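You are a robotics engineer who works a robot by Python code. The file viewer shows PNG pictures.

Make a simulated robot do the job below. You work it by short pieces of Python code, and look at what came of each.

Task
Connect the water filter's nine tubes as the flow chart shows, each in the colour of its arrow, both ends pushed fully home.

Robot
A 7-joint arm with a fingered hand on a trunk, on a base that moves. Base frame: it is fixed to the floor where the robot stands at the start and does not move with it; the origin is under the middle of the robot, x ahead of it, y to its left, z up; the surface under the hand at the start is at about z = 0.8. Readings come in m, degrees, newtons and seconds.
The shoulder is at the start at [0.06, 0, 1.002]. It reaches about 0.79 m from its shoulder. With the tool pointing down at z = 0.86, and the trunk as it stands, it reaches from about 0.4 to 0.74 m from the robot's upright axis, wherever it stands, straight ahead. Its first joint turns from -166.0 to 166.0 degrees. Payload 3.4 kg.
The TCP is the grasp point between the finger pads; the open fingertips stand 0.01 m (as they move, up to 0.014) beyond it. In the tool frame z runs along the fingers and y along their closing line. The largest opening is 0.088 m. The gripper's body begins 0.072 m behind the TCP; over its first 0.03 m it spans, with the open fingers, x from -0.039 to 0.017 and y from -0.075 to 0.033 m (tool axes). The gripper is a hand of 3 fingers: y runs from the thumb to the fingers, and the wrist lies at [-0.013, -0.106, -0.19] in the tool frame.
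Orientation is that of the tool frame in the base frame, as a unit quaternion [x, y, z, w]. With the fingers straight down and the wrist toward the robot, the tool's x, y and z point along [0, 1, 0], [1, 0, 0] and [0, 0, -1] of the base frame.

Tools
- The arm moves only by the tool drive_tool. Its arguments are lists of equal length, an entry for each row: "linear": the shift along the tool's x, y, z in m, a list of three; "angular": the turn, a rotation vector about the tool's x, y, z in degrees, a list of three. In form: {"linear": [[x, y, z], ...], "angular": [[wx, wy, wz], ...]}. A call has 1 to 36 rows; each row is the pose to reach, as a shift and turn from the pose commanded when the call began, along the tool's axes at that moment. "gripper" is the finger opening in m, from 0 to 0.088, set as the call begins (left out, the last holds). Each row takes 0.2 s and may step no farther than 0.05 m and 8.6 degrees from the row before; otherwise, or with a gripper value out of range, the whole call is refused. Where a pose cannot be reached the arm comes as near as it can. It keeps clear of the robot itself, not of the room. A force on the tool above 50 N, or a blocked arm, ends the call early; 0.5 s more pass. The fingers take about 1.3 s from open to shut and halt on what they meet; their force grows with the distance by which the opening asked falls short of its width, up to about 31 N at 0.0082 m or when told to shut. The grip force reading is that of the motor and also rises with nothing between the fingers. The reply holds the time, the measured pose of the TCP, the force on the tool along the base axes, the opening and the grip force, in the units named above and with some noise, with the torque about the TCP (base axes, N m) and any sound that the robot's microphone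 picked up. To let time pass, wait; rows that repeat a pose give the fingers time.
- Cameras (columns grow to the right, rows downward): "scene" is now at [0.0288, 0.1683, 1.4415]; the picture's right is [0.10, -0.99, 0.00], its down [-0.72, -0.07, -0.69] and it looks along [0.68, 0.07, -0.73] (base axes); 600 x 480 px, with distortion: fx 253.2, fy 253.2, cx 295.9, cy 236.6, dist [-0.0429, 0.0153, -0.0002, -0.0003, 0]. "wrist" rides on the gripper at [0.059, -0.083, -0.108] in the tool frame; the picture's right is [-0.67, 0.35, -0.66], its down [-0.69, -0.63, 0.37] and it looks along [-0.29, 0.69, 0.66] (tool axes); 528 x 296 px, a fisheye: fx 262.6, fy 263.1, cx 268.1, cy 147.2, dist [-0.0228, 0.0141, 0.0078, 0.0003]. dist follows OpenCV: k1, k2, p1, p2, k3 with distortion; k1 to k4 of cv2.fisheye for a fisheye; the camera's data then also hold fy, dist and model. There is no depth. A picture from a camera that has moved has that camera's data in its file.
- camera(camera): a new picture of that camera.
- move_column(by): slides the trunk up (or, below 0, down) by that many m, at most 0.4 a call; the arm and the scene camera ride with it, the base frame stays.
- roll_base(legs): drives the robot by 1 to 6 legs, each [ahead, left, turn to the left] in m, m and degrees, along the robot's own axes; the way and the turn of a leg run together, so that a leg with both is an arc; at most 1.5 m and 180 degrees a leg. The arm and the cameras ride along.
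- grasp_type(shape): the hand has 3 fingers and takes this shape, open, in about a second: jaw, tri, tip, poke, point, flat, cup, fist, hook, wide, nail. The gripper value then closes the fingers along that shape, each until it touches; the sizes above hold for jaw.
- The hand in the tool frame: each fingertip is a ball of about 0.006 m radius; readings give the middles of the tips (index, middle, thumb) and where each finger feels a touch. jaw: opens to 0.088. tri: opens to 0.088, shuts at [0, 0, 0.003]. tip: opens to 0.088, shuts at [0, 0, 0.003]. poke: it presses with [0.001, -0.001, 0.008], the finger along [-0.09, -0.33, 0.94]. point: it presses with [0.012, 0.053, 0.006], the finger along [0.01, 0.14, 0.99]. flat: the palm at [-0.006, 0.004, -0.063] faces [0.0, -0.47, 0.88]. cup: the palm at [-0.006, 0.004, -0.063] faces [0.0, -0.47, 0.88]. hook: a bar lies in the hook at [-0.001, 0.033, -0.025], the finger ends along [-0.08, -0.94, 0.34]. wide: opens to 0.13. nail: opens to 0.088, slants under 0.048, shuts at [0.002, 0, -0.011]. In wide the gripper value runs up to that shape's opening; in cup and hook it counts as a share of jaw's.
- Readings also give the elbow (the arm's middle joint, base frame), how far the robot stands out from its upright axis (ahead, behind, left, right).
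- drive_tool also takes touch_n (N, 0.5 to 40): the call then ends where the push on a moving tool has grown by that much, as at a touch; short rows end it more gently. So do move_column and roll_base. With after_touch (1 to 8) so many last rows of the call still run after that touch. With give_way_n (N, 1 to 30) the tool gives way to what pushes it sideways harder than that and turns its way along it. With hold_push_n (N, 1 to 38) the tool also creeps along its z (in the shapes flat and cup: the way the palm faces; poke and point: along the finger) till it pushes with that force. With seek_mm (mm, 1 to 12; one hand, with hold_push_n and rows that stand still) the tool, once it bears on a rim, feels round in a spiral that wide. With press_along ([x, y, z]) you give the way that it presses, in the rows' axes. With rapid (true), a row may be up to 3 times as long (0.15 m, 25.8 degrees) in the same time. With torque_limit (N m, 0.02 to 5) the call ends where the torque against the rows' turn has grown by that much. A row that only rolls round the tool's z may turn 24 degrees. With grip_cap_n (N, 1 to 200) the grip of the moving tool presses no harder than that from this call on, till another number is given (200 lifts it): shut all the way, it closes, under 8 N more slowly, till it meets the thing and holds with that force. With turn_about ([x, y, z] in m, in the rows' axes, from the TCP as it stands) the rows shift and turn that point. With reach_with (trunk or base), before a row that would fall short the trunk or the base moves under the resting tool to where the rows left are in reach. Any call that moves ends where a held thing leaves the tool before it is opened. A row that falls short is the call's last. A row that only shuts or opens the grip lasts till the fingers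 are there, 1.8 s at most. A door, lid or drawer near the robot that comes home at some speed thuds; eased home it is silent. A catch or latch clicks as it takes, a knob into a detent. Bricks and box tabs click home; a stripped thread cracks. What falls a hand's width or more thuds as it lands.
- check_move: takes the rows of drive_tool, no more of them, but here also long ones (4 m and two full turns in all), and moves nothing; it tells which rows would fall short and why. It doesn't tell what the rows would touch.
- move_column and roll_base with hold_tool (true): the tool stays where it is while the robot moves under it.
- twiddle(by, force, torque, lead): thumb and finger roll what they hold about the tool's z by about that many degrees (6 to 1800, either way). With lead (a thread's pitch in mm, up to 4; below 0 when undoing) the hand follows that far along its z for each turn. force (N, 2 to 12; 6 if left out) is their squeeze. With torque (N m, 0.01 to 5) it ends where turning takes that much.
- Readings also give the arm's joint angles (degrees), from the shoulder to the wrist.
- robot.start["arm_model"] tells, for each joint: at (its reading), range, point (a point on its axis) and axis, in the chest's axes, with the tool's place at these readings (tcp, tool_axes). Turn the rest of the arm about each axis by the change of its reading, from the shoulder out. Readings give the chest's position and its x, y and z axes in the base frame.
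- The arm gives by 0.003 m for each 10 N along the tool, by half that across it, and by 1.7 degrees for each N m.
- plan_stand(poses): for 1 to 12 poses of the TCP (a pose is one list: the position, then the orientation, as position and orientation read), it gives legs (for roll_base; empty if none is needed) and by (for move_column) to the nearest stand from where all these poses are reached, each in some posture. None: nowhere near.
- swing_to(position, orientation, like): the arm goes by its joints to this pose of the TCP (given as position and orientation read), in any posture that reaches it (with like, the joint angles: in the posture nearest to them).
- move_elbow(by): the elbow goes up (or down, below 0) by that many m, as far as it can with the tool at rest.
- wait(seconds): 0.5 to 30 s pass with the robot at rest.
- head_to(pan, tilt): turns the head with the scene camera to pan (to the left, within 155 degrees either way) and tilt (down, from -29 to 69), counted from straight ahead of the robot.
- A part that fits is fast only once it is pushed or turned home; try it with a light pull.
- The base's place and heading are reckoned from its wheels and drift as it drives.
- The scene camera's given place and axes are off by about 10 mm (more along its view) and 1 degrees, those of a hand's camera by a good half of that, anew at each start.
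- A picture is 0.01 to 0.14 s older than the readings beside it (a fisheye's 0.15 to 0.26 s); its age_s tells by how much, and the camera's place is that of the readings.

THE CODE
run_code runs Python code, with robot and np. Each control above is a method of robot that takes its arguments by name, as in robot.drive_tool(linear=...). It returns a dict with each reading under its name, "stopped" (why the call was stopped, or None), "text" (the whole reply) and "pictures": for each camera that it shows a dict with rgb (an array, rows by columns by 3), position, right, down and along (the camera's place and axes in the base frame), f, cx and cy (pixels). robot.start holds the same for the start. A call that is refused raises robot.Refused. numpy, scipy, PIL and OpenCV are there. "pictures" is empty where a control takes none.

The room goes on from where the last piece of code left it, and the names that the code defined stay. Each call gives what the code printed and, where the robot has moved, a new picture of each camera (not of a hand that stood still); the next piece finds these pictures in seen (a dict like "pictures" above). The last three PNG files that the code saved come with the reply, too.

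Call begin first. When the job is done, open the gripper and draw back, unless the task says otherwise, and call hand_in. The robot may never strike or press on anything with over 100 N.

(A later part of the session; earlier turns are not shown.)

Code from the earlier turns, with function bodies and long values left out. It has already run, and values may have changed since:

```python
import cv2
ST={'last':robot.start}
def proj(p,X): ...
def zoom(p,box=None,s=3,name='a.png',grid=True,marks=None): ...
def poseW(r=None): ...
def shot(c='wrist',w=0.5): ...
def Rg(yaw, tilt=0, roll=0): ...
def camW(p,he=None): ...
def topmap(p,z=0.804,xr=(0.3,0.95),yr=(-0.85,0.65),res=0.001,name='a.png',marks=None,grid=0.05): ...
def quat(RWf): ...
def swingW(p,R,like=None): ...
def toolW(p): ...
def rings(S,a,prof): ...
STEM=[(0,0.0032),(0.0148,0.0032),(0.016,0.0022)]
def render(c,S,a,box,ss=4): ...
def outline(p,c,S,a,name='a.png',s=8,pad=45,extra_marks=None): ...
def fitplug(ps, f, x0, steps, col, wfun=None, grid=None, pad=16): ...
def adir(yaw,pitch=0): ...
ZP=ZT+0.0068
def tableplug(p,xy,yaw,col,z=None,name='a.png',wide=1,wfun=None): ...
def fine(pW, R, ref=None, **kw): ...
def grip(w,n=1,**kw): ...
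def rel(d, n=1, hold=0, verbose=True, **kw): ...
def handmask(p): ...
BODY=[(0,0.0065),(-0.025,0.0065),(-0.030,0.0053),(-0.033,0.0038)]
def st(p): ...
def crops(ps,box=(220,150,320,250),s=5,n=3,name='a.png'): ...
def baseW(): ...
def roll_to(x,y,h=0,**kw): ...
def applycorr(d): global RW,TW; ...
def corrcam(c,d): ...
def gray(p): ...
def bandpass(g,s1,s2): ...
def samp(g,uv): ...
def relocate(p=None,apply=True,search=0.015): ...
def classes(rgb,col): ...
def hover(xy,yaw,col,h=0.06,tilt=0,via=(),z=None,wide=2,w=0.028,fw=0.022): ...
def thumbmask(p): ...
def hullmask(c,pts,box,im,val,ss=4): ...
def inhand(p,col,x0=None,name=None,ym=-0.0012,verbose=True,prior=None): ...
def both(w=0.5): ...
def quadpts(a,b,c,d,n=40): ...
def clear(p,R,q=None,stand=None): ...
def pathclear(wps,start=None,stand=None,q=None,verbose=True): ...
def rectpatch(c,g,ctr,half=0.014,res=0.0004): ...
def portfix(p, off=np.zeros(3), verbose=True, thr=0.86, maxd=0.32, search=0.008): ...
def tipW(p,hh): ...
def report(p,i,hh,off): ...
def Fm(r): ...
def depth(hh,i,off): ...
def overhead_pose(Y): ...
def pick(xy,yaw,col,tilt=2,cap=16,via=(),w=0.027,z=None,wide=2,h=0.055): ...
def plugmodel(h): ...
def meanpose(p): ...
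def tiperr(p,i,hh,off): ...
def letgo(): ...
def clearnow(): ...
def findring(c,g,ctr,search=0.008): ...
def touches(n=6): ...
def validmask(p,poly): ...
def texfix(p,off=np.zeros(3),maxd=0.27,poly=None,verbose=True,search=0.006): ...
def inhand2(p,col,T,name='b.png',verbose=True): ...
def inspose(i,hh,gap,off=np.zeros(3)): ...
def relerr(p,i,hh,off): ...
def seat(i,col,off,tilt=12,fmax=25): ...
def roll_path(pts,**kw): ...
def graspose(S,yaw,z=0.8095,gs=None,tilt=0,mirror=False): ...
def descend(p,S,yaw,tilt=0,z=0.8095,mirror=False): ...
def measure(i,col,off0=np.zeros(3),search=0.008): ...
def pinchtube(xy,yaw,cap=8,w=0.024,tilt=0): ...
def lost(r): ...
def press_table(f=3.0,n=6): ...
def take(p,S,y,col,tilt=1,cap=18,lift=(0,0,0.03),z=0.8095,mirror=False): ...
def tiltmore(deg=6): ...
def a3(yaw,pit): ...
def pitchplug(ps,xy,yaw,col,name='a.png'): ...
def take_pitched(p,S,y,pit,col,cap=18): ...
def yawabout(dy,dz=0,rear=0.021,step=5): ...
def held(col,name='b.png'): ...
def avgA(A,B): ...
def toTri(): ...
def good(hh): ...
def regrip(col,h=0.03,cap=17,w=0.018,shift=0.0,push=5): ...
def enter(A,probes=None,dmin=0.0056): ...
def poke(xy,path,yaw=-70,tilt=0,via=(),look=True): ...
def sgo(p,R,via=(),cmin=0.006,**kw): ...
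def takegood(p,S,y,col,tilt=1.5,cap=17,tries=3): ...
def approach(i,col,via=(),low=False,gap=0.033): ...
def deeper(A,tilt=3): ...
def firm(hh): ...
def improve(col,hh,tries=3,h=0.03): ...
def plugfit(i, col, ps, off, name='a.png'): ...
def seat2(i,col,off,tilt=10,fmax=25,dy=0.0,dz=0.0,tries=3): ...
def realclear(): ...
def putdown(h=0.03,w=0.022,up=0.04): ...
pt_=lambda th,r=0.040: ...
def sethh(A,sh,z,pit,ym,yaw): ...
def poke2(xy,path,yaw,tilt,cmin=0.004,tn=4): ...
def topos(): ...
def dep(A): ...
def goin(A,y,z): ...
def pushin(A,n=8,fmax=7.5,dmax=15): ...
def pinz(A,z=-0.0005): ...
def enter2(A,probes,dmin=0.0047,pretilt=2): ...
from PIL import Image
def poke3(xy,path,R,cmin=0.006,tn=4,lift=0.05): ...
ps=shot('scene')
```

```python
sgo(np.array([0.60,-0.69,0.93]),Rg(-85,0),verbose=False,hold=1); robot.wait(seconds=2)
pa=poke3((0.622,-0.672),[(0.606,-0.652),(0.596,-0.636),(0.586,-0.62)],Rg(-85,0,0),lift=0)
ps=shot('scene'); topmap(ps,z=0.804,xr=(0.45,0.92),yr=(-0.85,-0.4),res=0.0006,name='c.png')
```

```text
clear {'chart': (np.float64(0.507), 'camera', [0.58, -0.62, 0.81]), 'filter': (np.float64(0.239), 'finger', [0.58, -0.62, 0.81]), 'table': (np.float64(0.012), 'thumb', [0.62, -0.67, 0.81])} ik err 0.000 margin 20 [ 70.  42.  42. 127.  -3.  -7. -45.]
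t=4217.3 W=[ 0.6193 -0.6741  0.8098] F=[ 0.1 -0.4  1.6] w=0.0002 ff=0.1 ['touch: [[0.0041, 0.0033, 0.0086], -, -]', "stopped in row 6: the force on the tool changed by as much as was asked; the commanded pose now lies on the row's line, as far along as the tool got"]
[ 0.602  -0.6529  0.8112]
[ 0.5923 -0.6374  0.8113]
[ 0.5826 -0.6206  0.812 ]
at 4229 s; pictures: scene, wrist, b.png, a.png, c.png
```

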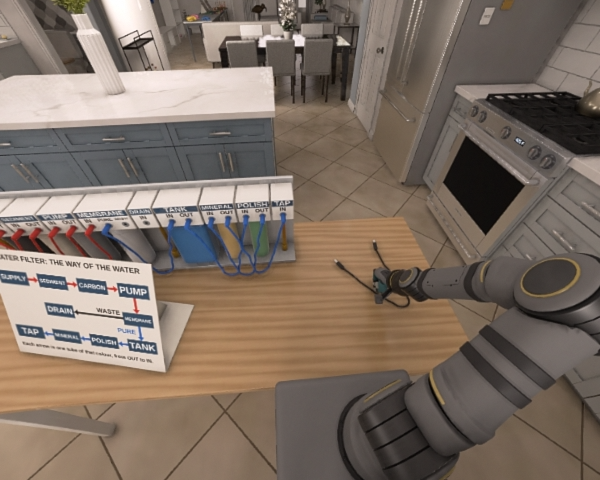

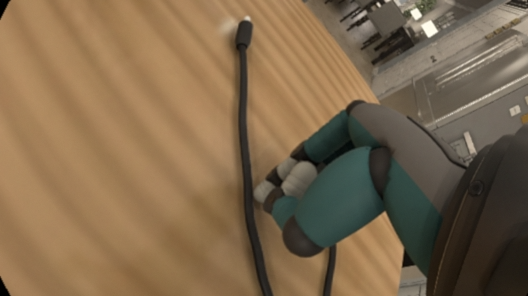

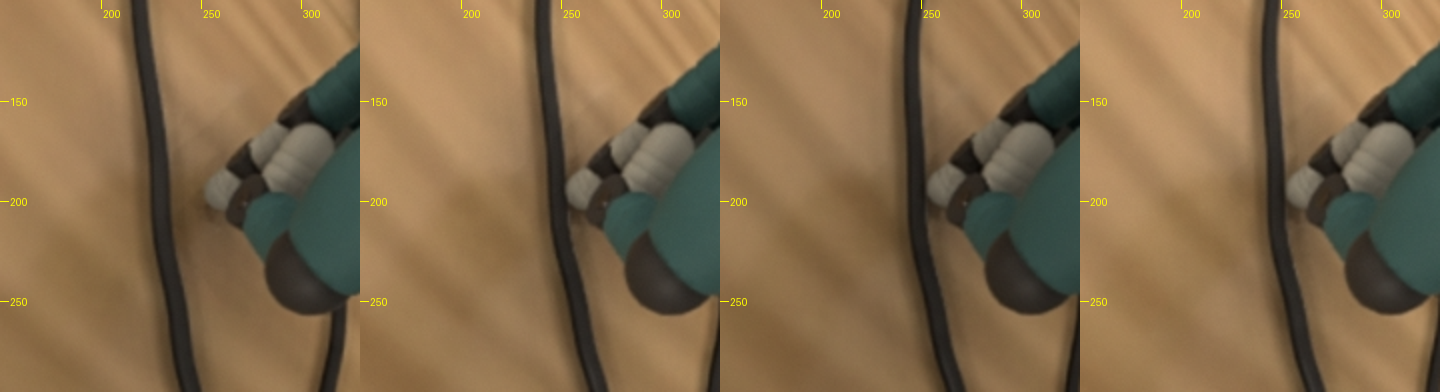

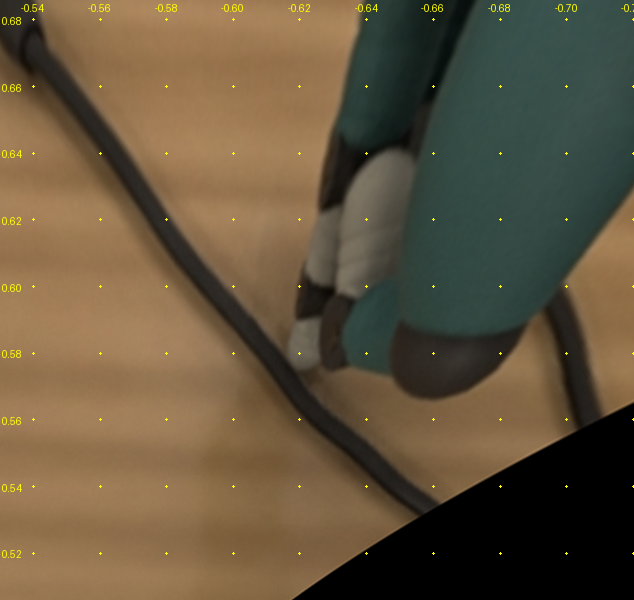

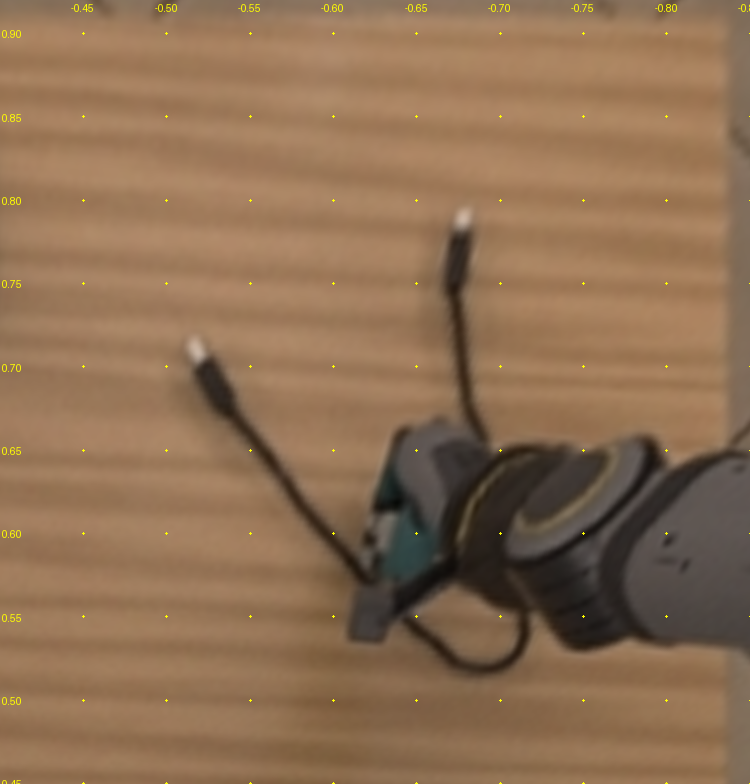

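```python
ims=[]
for k in range(2):
    z=poseW()[0][2]
    r=rel([-0.008,0.03,np.clip(0.8105-z,-0.001,0.001)],6,touch_n=4,verbose=False); print(poseW()[0].round(4),r['stopped'])
    ps=shot('scene'); topmap(ps,z=0.804,xr=(0.45,0.85),yr=(-0.8,-0.4),res=0.0006,name='ab'[k]+'.png')
```

```text
[ 0.5763 -0.6015  0.8081] stopped in row 6: the force on the tool changed by as much as was asked; the commanded pose now lies on the row's line, as far along as the tool got
[ 0.5685 -0.5715  0.8093] None
at 4237 s; pictures: scene, wrist, a.png, b.png
```

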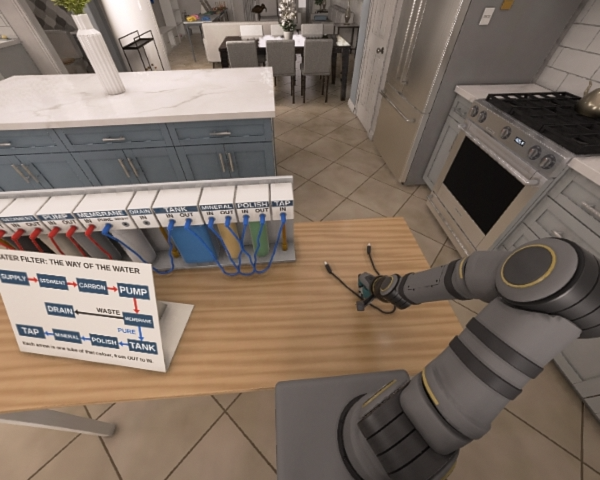

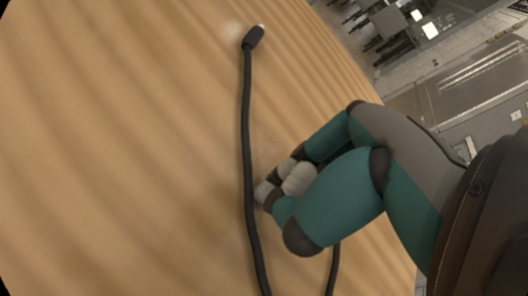

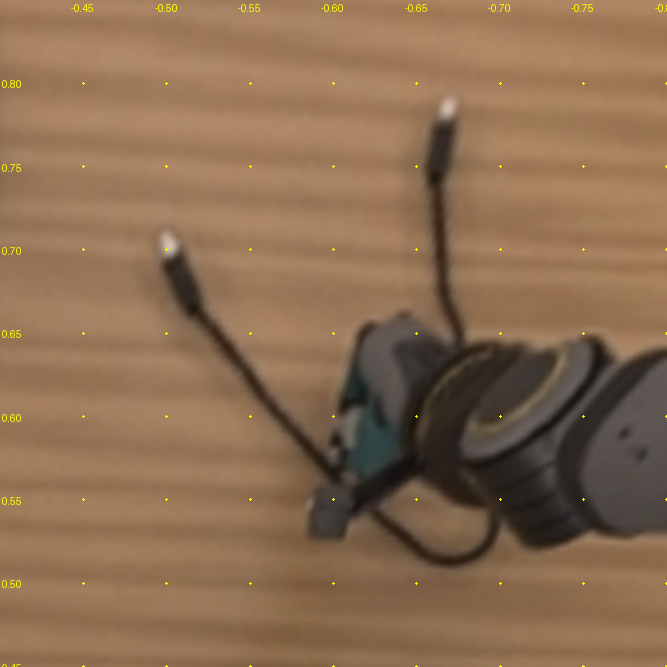

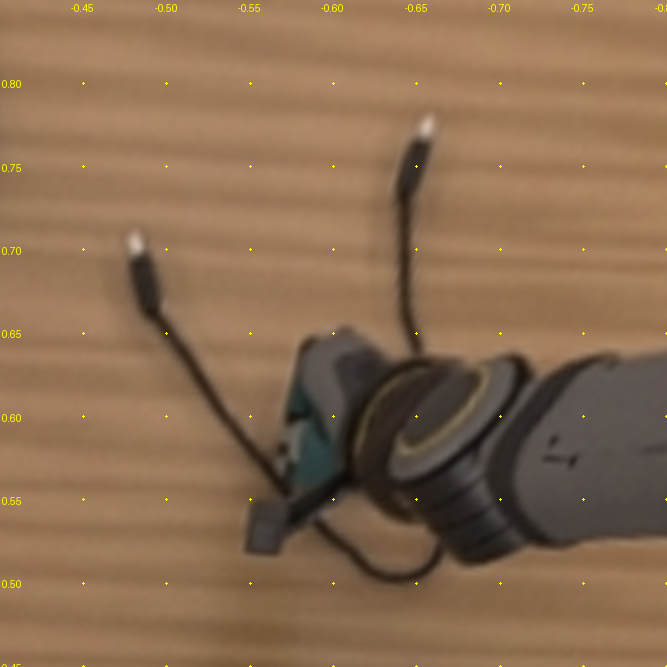

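```python
print(ST['last']['joint angles'])
for k in range(2):
    z=poseW()[0][2]
    r=rel([-0.008,0.03,np.clip(0.8105-z,-0.0003,0.001)],6,touch_n=4,verbose=False); print(poseW()[0].round(4),r['stopped'])
    ps=shot('scene'); topmap(ps,z=0.804,xr=(0.45,0.85),yr=(-0.75,-0.35),res=0.0006,name='ab'[k]+'.png')
```

```text
[63.9, 37.1, 41.3, 135.1, 1.8, -14.8, -41.8]
[ 0.5608 -0.5419  0.809 ] None
[ 0.5526 -0.5129  0.8112] None
at 4247 s; pictures: scene, wrist, a.png, b.png
```

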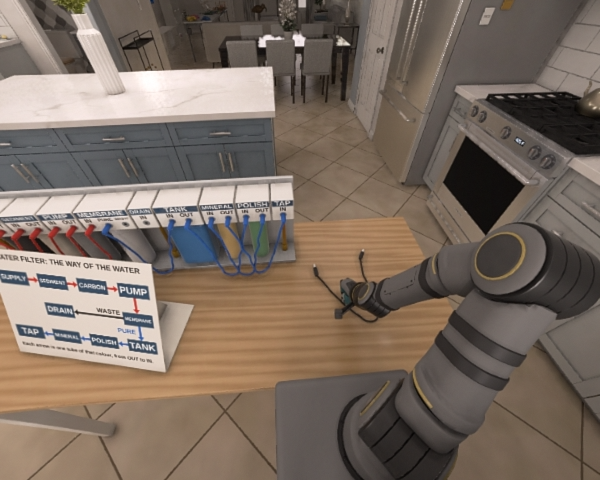

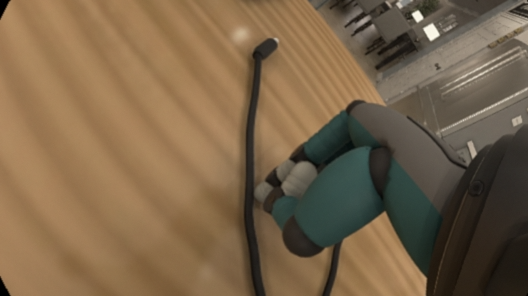

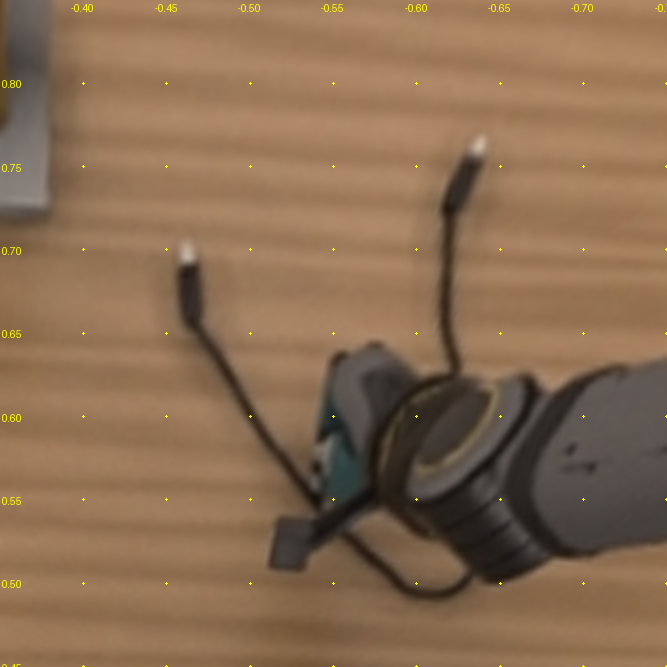

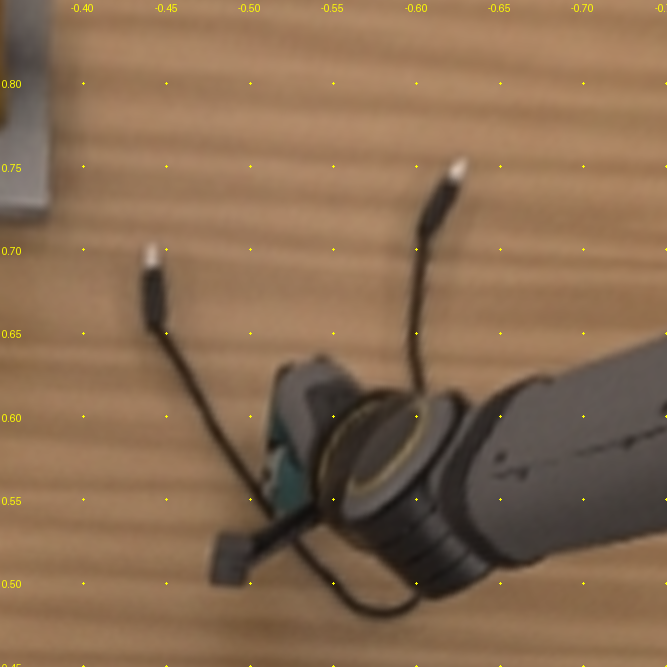

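```python
rel([0,0,0.04],3,verbose=False)
sgo(np.array([0.62,-0.51,0.90]),Rg(-70,0),verbose=False,hold=1)
pa=shot(); topmap(pa,z=0.805,xr=(0.54,0.78),yr=(-0.66,-0.38),res=0.0003,name='a.png',grid=0.02); None
```

```text
at 4250 s; pictures: scene, wrist, a.png
```

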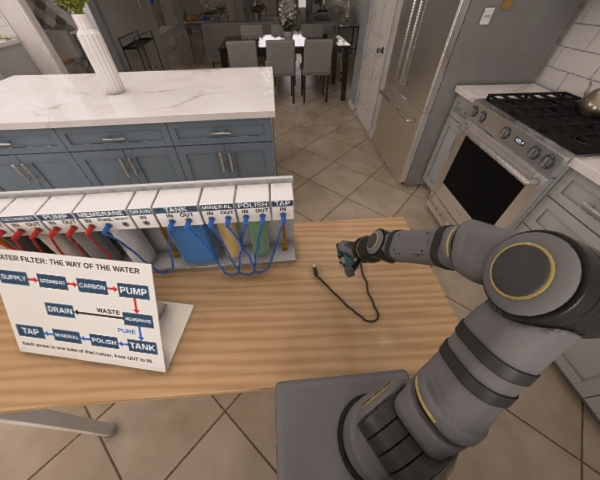

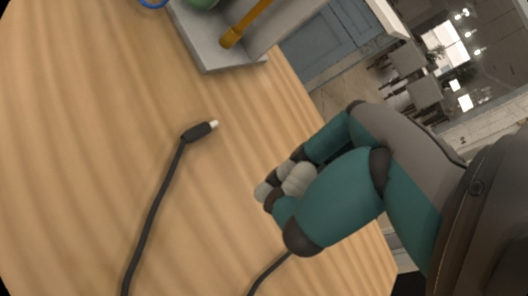

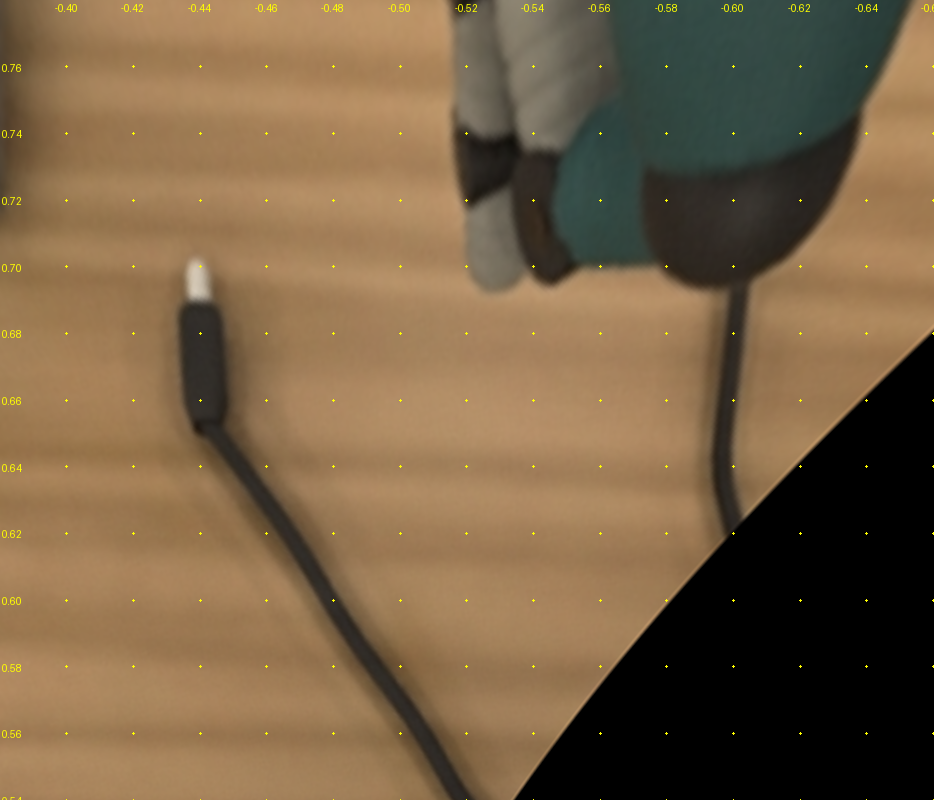

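```python
pa=poke3((0.630,-0.480),[(0.608,-0.462),(0.586,-0.448)],Rg(-80,0,0))
ps=shot('scene'); topmap(ps,z=0.804,xr=(0.42,0.85),yr=(-0.72,-0.25),res=0.0006,name='c.png')
```

```text
clear {'chart': (np.float64(0.344), 'camera', [0.58, -0.45, 0.81]), 'filter': (np.float64(0.094), 'finger', [0.63, -0.48, 0.81]), 'table': (np.float64(0.012), 'thumb', [0.63, -0.48, 0.81])} ik err 0.000 margin 11 [ 26.  31.  27. 136.  11. -21. -28.]
t=4254.0 W=[ 0.6282 -0.4832  0.8097] F=[-0.9 -0.1  0.4] w=0.0002 ff=0.0 []
[ 0.6064 -0.462   0.8094]
[ 0.5839 -0.4504  0.8095]
at 4263 s; pictures: scene, wrist, b.png, a.png, c.png
```

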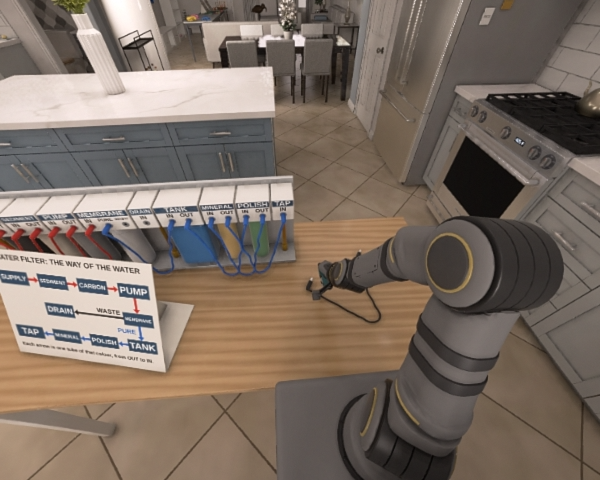

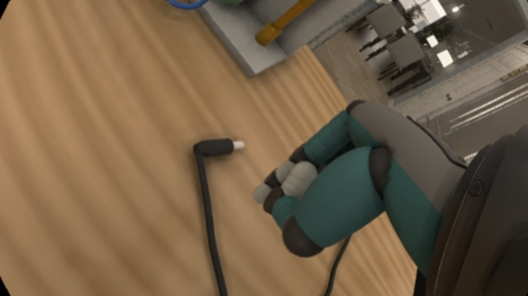

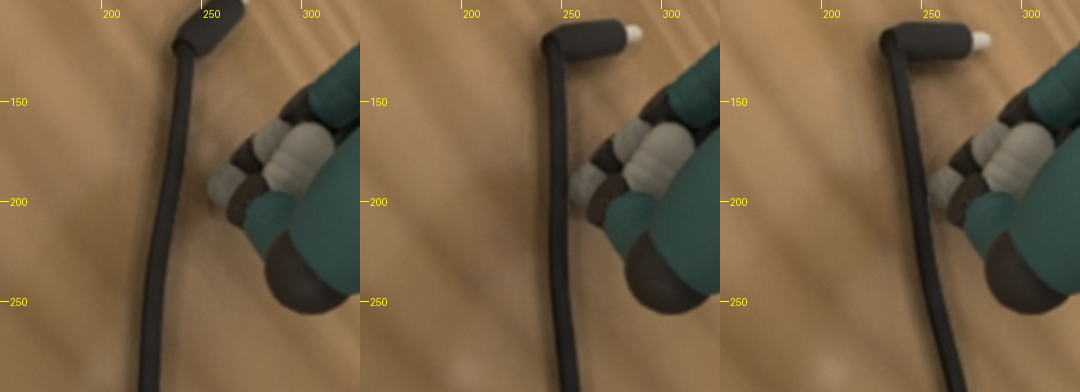

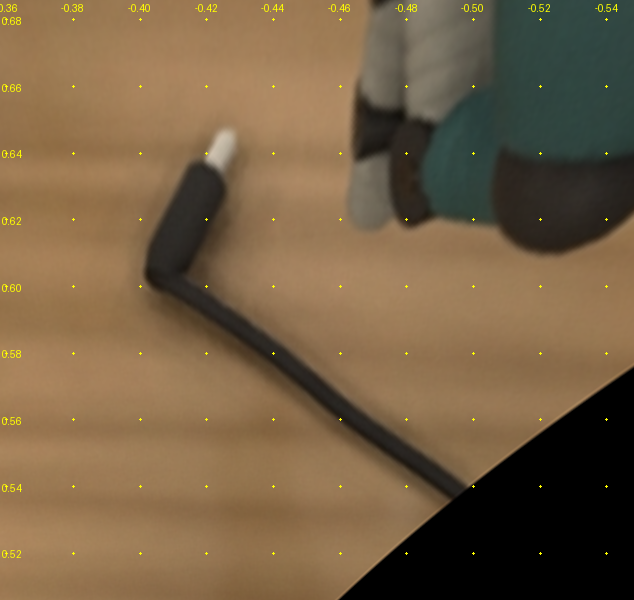

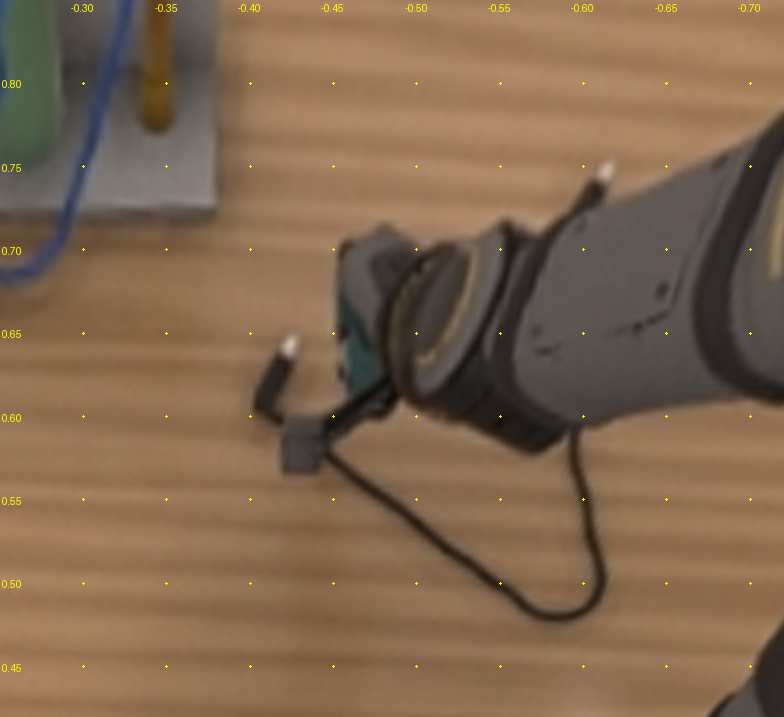

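```python
toTri()
gp,gR=graspose([0.635,-0.4205,ZP],-24,tilt=1.5)
pathclear([(gp+[0.02,-0.01,0.045],gR),(gp,gR)])
p,S,y=hover((0.635,-0.4205),-24,'k',h=0.045,tilt=1.5,w=0.023)
print(ST['last']['joint angles'])
```

```text
clear {'chart': (np.float64(0.347), 'camera', [0.59, -0.45, 0.9]), 'filter': (np.float64(0.059), 'finger', [0.64, -0.43, 0.85]), 'table': (np.float64(0.015), 'thumb', [0.62, -0.42, 0.81])} ik err 0.000 margin 10 [ 50.  59.  55. 110. -23.  21. -63.]
t=4269.6 p=[ 0.7591 -0.1386  0.8544] F=[0.1, -0.1, 0.6] w=0.0227 ff=0.0 q=[52.5, 56.3, 59.4, 105.7, -20.2, 28.0, -62.8] stopped=None err mm [ 0.9  2.3 -0.1] deg 0.4 ["joints allow a turn about the tool's z of: [80.0, -140.0]"]
plug [ 0.6316 -0.4216  0.8063] yaw -18.6 loss 495.3
[52.5, 56.3, 59.4, 105.8, -20.2, 27.9, -62.8]
at 4270 s; pictures: scene, wrist, a.png
```

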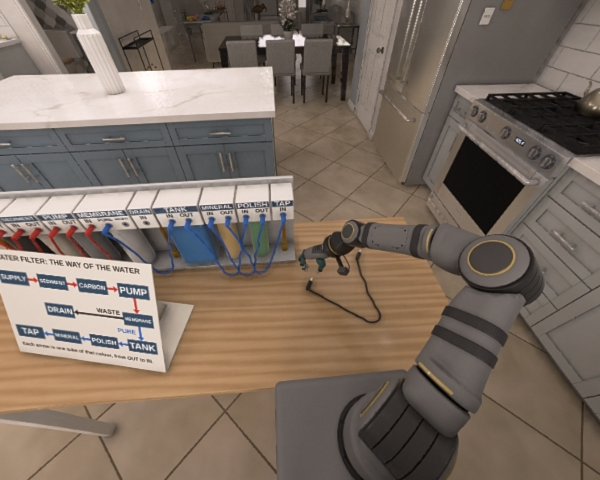

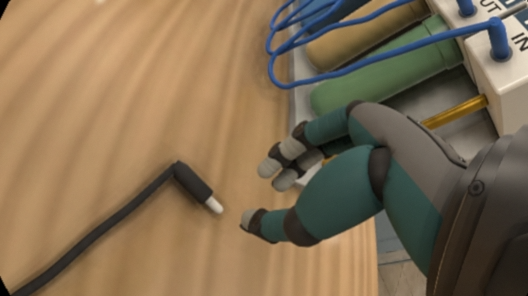

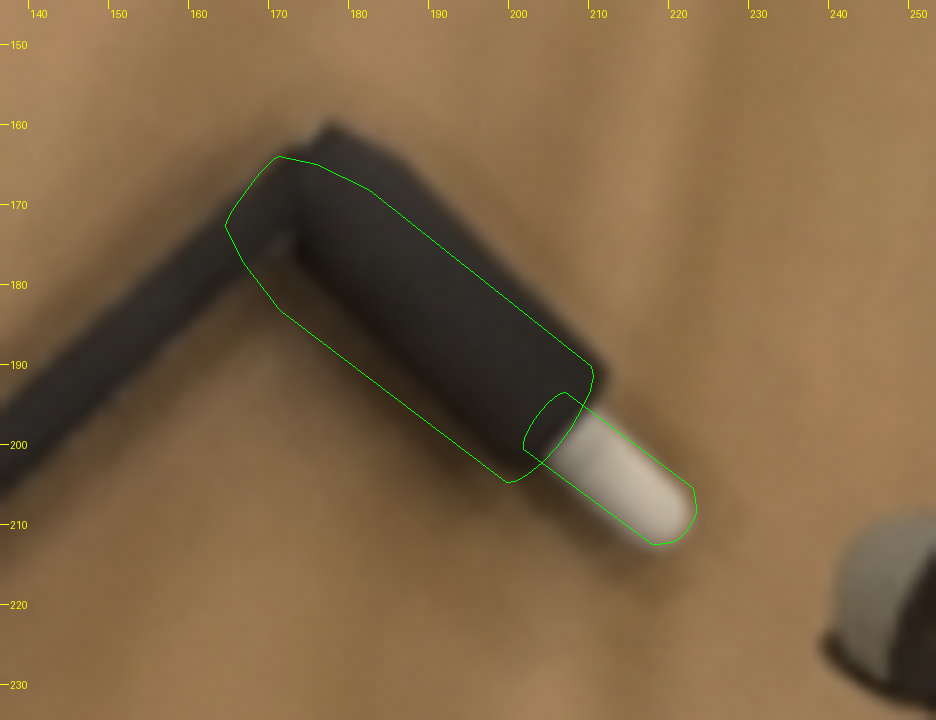

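```python
if 'classes_old' not in globals(): classes_old=classes
def classes(rgb,col):
    pw,pc=classes_old(rgb,col)
    if col!='k': return pw,pc
    a=rgb.astype(float); r,g,b=a[...,0],a[...,1],a[...,2]
    pc=np.clip((26-(r-b))/14,0,1)*np.clip((105-g)/30,0,1)*np.clip((r-g+6)/5,0,1)
    return pw,pc.astype(np.float32)
S,y=tableplug(p,(0.633,-0.4205),-24,'k',wide=1,wfun=handmask)
```

```text
plug [ 0.6322 -0.4209  0.8063] yaw -23.8 loss 201.5
at 4270 s; pictures: a.png
```

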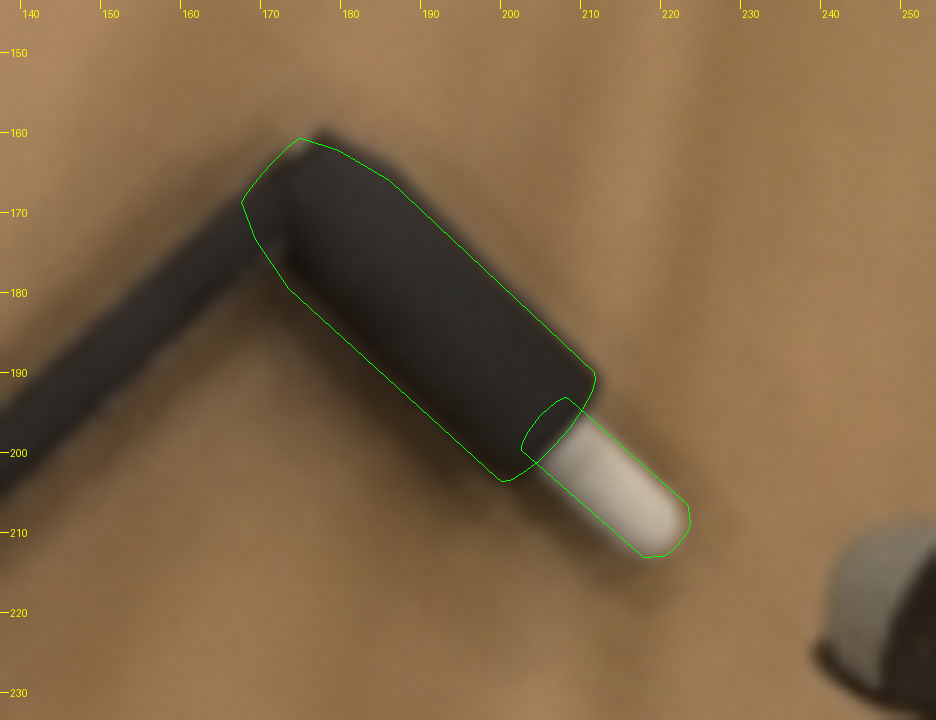

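```python
S=S+[0.0002,0.0002,0]; y=-25.5
hh=take(p,S,y,'k',tilt=1.5,cap=17)
print(ST['last']['width'], None if hh is None else firm(hh))
```

```text
{'chart': (0.373, 'finger'), 'filter': (0.071, 'finger'), 'table': (0.015, 'thumb')}
  lateral err [0.  0.6] h 0.0157
t=4273.4 W=[ 0.6221 -0.4147  0.8105] F=[ 0.3 -0.5  1.3] w=0.0228 ff=0.0 ['touch: [[0.0108, 0.017, 0.0097], -, -]', "stopped in row 6: the force on the tool changed by as much as was asked; the commanded pose now lies on the row's line, as far along as the tool got"]
  on table z 0.8106 Fz 3.2 [[0.0099, 0.018, 0.0105], None, [0.0027, -0.0208, 0.0104]]
  t=4280.3 w=0.0081 ff=17.7 ti
  in hand: shoulder -13.3 z 1.8 pitch -10.7 kink -92 | touch y -0.4 z 2.7 yaw 5.5 pitch 0.0 tip [-28.9  -3.2  -1.8] loss 588
  GRIP DOUBTFUL
0.0081 False
at 4280 s; pictures: scene, wrist, b.png
```

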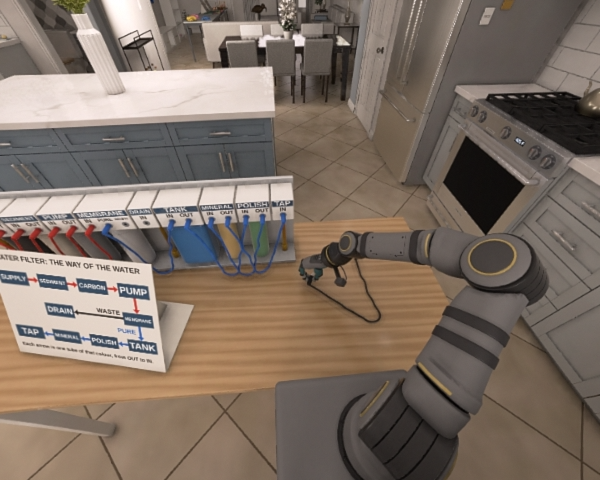

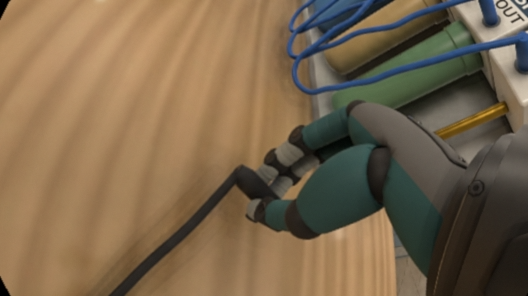

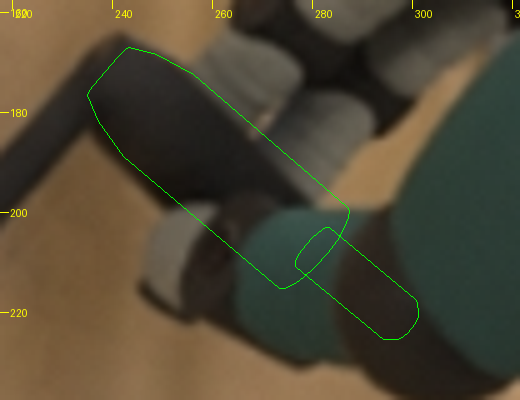

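```python
def cand(p,cs,name='b.png',s=7):
    ims=[]
    pt,Rt=toolW(p)
    for sh,z,pit,ym,yaw in cs:
        a=np.array([-np.cos(np.radians(pit)),-np.tan(np.radians(yaw)),np.sin(np.radians(pit))]); a/=np.linalg.norm(a)
        S_=np.array([0,ym/1000,z/1000])-a*sh/1000
        from PIL import ImageDraw
        box=(222,155,305,228); q=dict(p); q['rgb']=(255*(p['rgb']/255.)**0.6).astype(np.uint8)
        im=zoom(q,box,s=s,name=None); d=ImageDraw.Draw(im); c=camW(p)
        for prof in (STEM,BODY):
            uv=(proj(c,rings(pt+Rt@S_,Rt@a,prof))-box[:2]+0.5)*s
            h=cv2.convexHull(uv.astype(np.float32))[:,0]; d.line([tuple(x) for x in h]+[tuple(h[0])],fill=(0,255,0))
        d.text((5,im.size[1]-14),str((sh,z,pit,ym,yaw)),fill=(255,255,0)); ims.append(im)
    W=ims[0].size[0]; H=ims[0].size[1]; n=len(ims); cols=min(n,2); rows=(n+cols-1)//cols
    I=Image.new('RGB',(W*cols,H*rows))
    for k,im in enumerate(ims): I.paste(im,((k%cols)*W,(k//cols)*H))
    I.save(name)
T,_=touches(4); print((T*1000).round(1)); p=shot()
cand(p,[(-12.5,3,0.5,-1.3,0),(-12.5,2.7,0,-0.4,3),(-11.5,2.7,0,-0.4,0),(-12.5,2.7,-5,-0.4,0)])
```

```text
[[ 7.1  7.   3.2]
 [-6.8  5.7  3.1]
 [ 0.2 -6.7  1.8]]
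at 4282 s; pictures: scene, wrist, b.png
```

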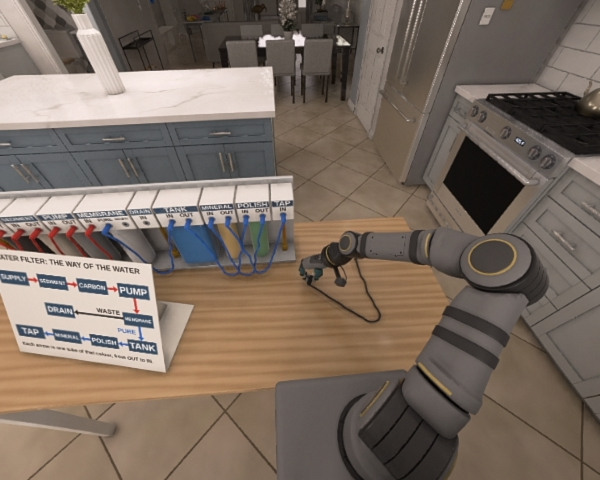

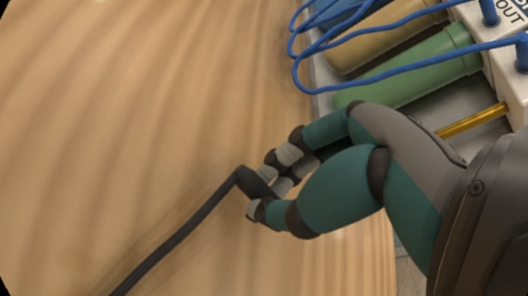

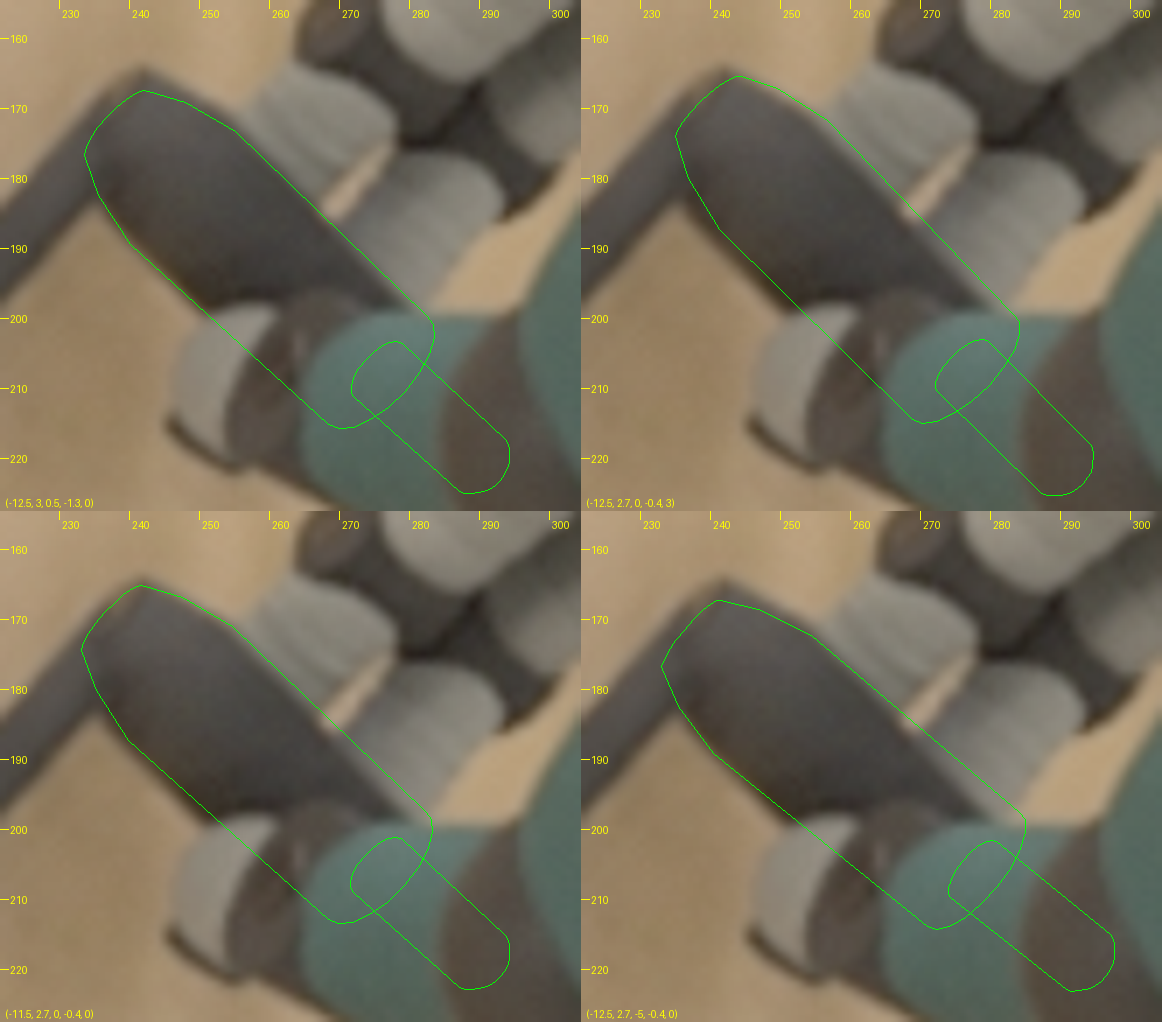

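```python
R1=Rg(-25,1.5)
r=sgo(np.array([0.60,-0.44,0.95]),R1,step=0.012,hold=1,verbose=False); print(r['stopped'],r['width'])
r=sgo(np.array([0.57,-0.42,1.09]),Rg(-15,1.5),step=0.012,hold=1,verbose=False); print(r['stopped'],r['width'],r['joint angles'])
p=shot(); cand(p,[(-12.3,3,1,-1,2)])
```

```text
None 0.0082
None 0.0088 [85.7, 36.6, 102.9, 107.4, -5.0, 60.6, -60.9]
at 4290 s; pictures: scene, wrist, b.png
```

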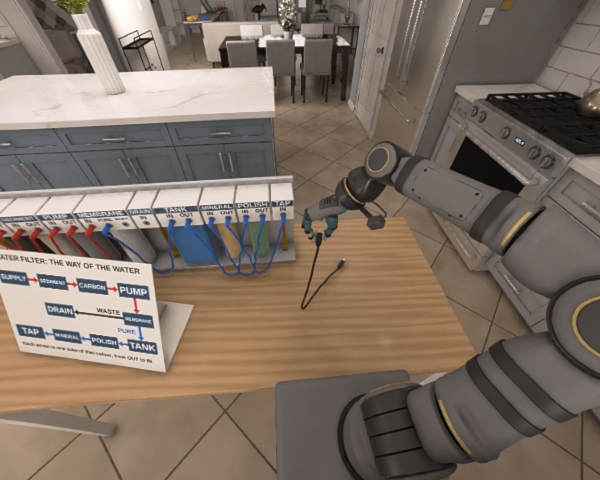

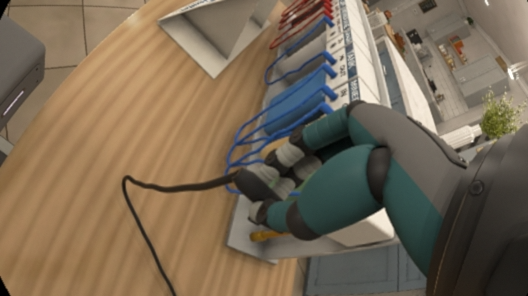

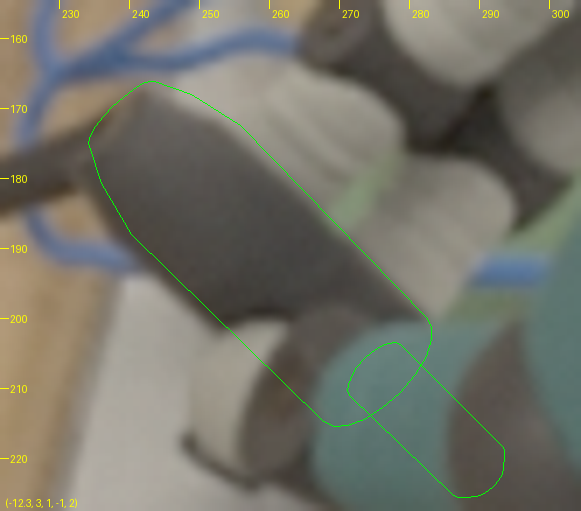

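```python
r=sgo(np.array([0.565,-0.29,1.092]),Rg(0,1.5),step=0.012,hold=1,verbose=False); print(r['stopped'],r['width'],r['joint angles'])
r=roll_to(0.15,-0.36,0,touch_n=8); print(poseW()[0],baseW(),ST['last']['width'])
ps=shot('scene'); topmap(ps,z=0.804,xr=(0.35,0.85),yr=(-0.65,0.15),res=0.0008,name='a.png'); None
```

```text
None 0.0082 [53.1, 34.8, 90.1, 97.4, -4.7, 60.4, -58.7]
base [ 0.1507 -0.3574  0.0273] stopped None ['touch: [[0.0075, 0.0059, 0.0034], [-0.0066, 0.0058, 0.0029], [-0.0008, -0.0082, 0.0028]]'] w 0.0078
[ 0.5684 -0.1585  1.0913] [ 0.1507 -0.3574  0.0273] 0.0078
at 4298 s; pictures: scene, wrist, a.png
```

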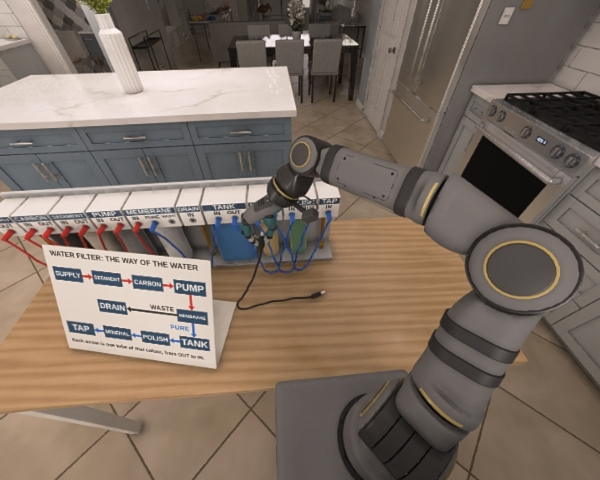

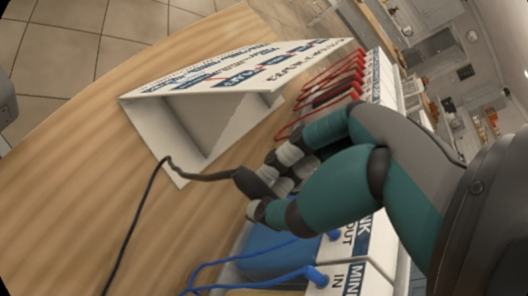

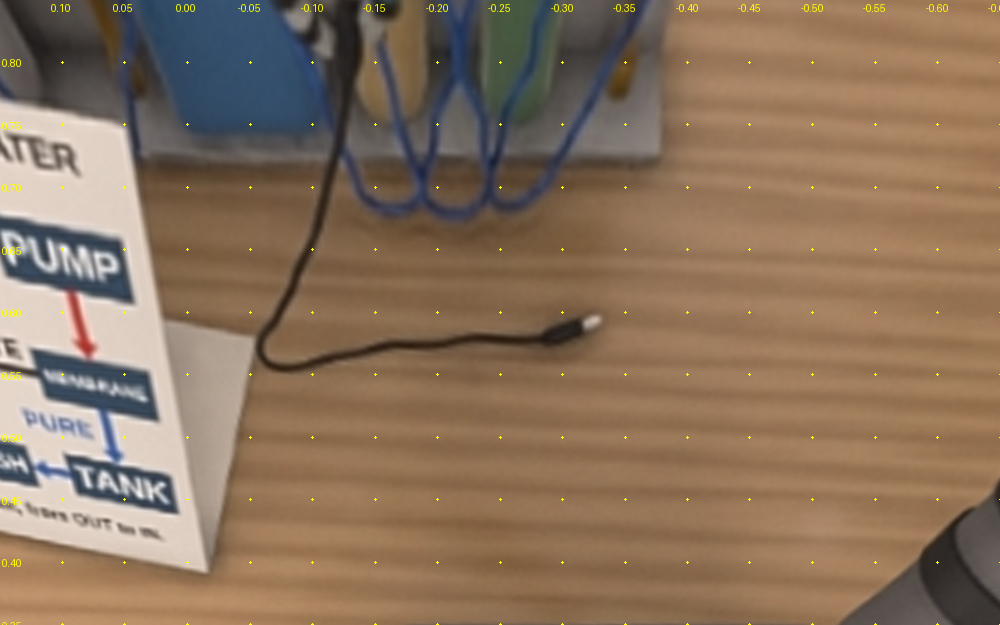

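```python
r=sgo(np.array([0.662,-0.159,1.092]),Rg(0,1.5),step=0.012,hold=1,verbose=False); print(r['stopped'],r['width'],r['joint angles'])
r=roll_to(0.15,-0.28,0,touch_n=8); print(poseW()[0],baseW(),ST['last']['width'])
ps=shot('scene'); topmap(ps,z=0.804,xr=(0.35,0.85),yr=(-0.5,0.2),res=0.0008,name='a.png'); None
```

```text
None 0.0092 [27.0, 47.0, 71.7, 67.6, -13.1, 71.4, -60.2]
base [ 0.1512 -0.2779 -0.1909] stopped None ['touch: [[0.0065, 0.0059, 0.003], [-0.0071, 0.005, 0.0027], [-0.0001, -0.0079, 0.0017]]'] w 0.009
[ 0.6634 -0.0787  1.0924] [ 0.1512 -0.2779 -0.1909] 0.009
at 4304 s; pictures: scene, wrist, a.png
```

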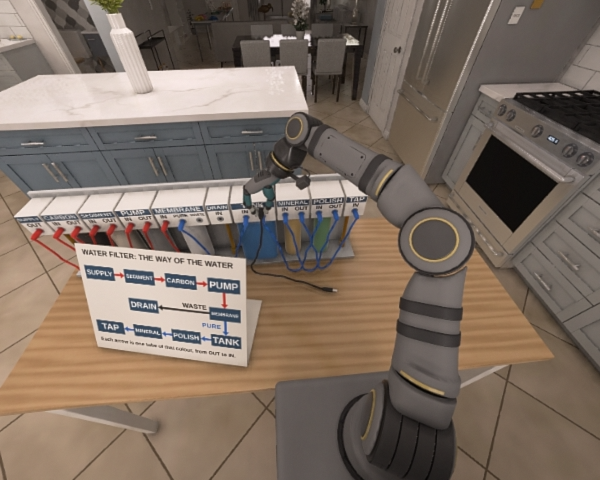

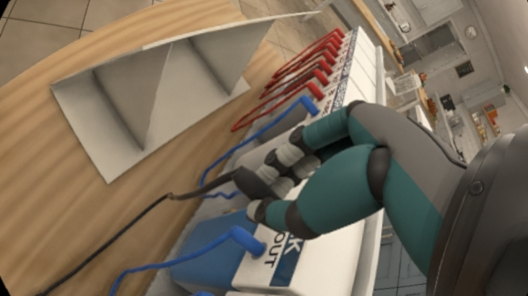

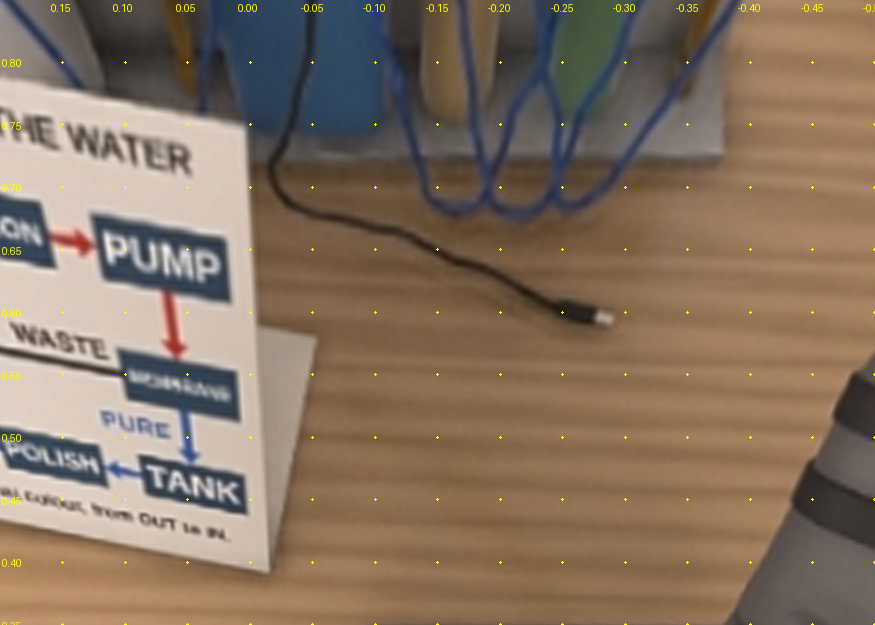

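```python
r=roll_to(0.15,-0.163,0,touch_n=8); print(poseW()[0],baseW(),ST['last']['width'])
relocate()
print(poseW()[0],baseW())
ps=shot('scene'); topmap(ps,z=0.804,xr=(0.35,0.85),yr=(-0.5,0.2),res=0.0008,name='a.png'); None
```

```text
base [ 0.1504 -0.1612 -0.0675] stopped None ['touch: [[0.0066, 0.0052, 0.0032], [-0.0068, 0.005, 0.0029], [0.0003, -0.0078, 0.0023]]'] w 0.009
[0.6617 0.0395 1.0912] [ 0.1504 -0.1612 -0.0675] 0.009
relocate [ 0.0003 -0.0017 -0.1546] scores [-0.19  0.67  0.87  0.95  0.79  0.49  0.89  0.94  0.94  0.93  0.89  0.96]
base [ 0.1496 -0.1636 -0.2221]
[0.6641 0.0352 1.0923] [ 0.1496 -0.1636 -0.2221]
at 4308 s; pictures: scene, wrist, a.png
```

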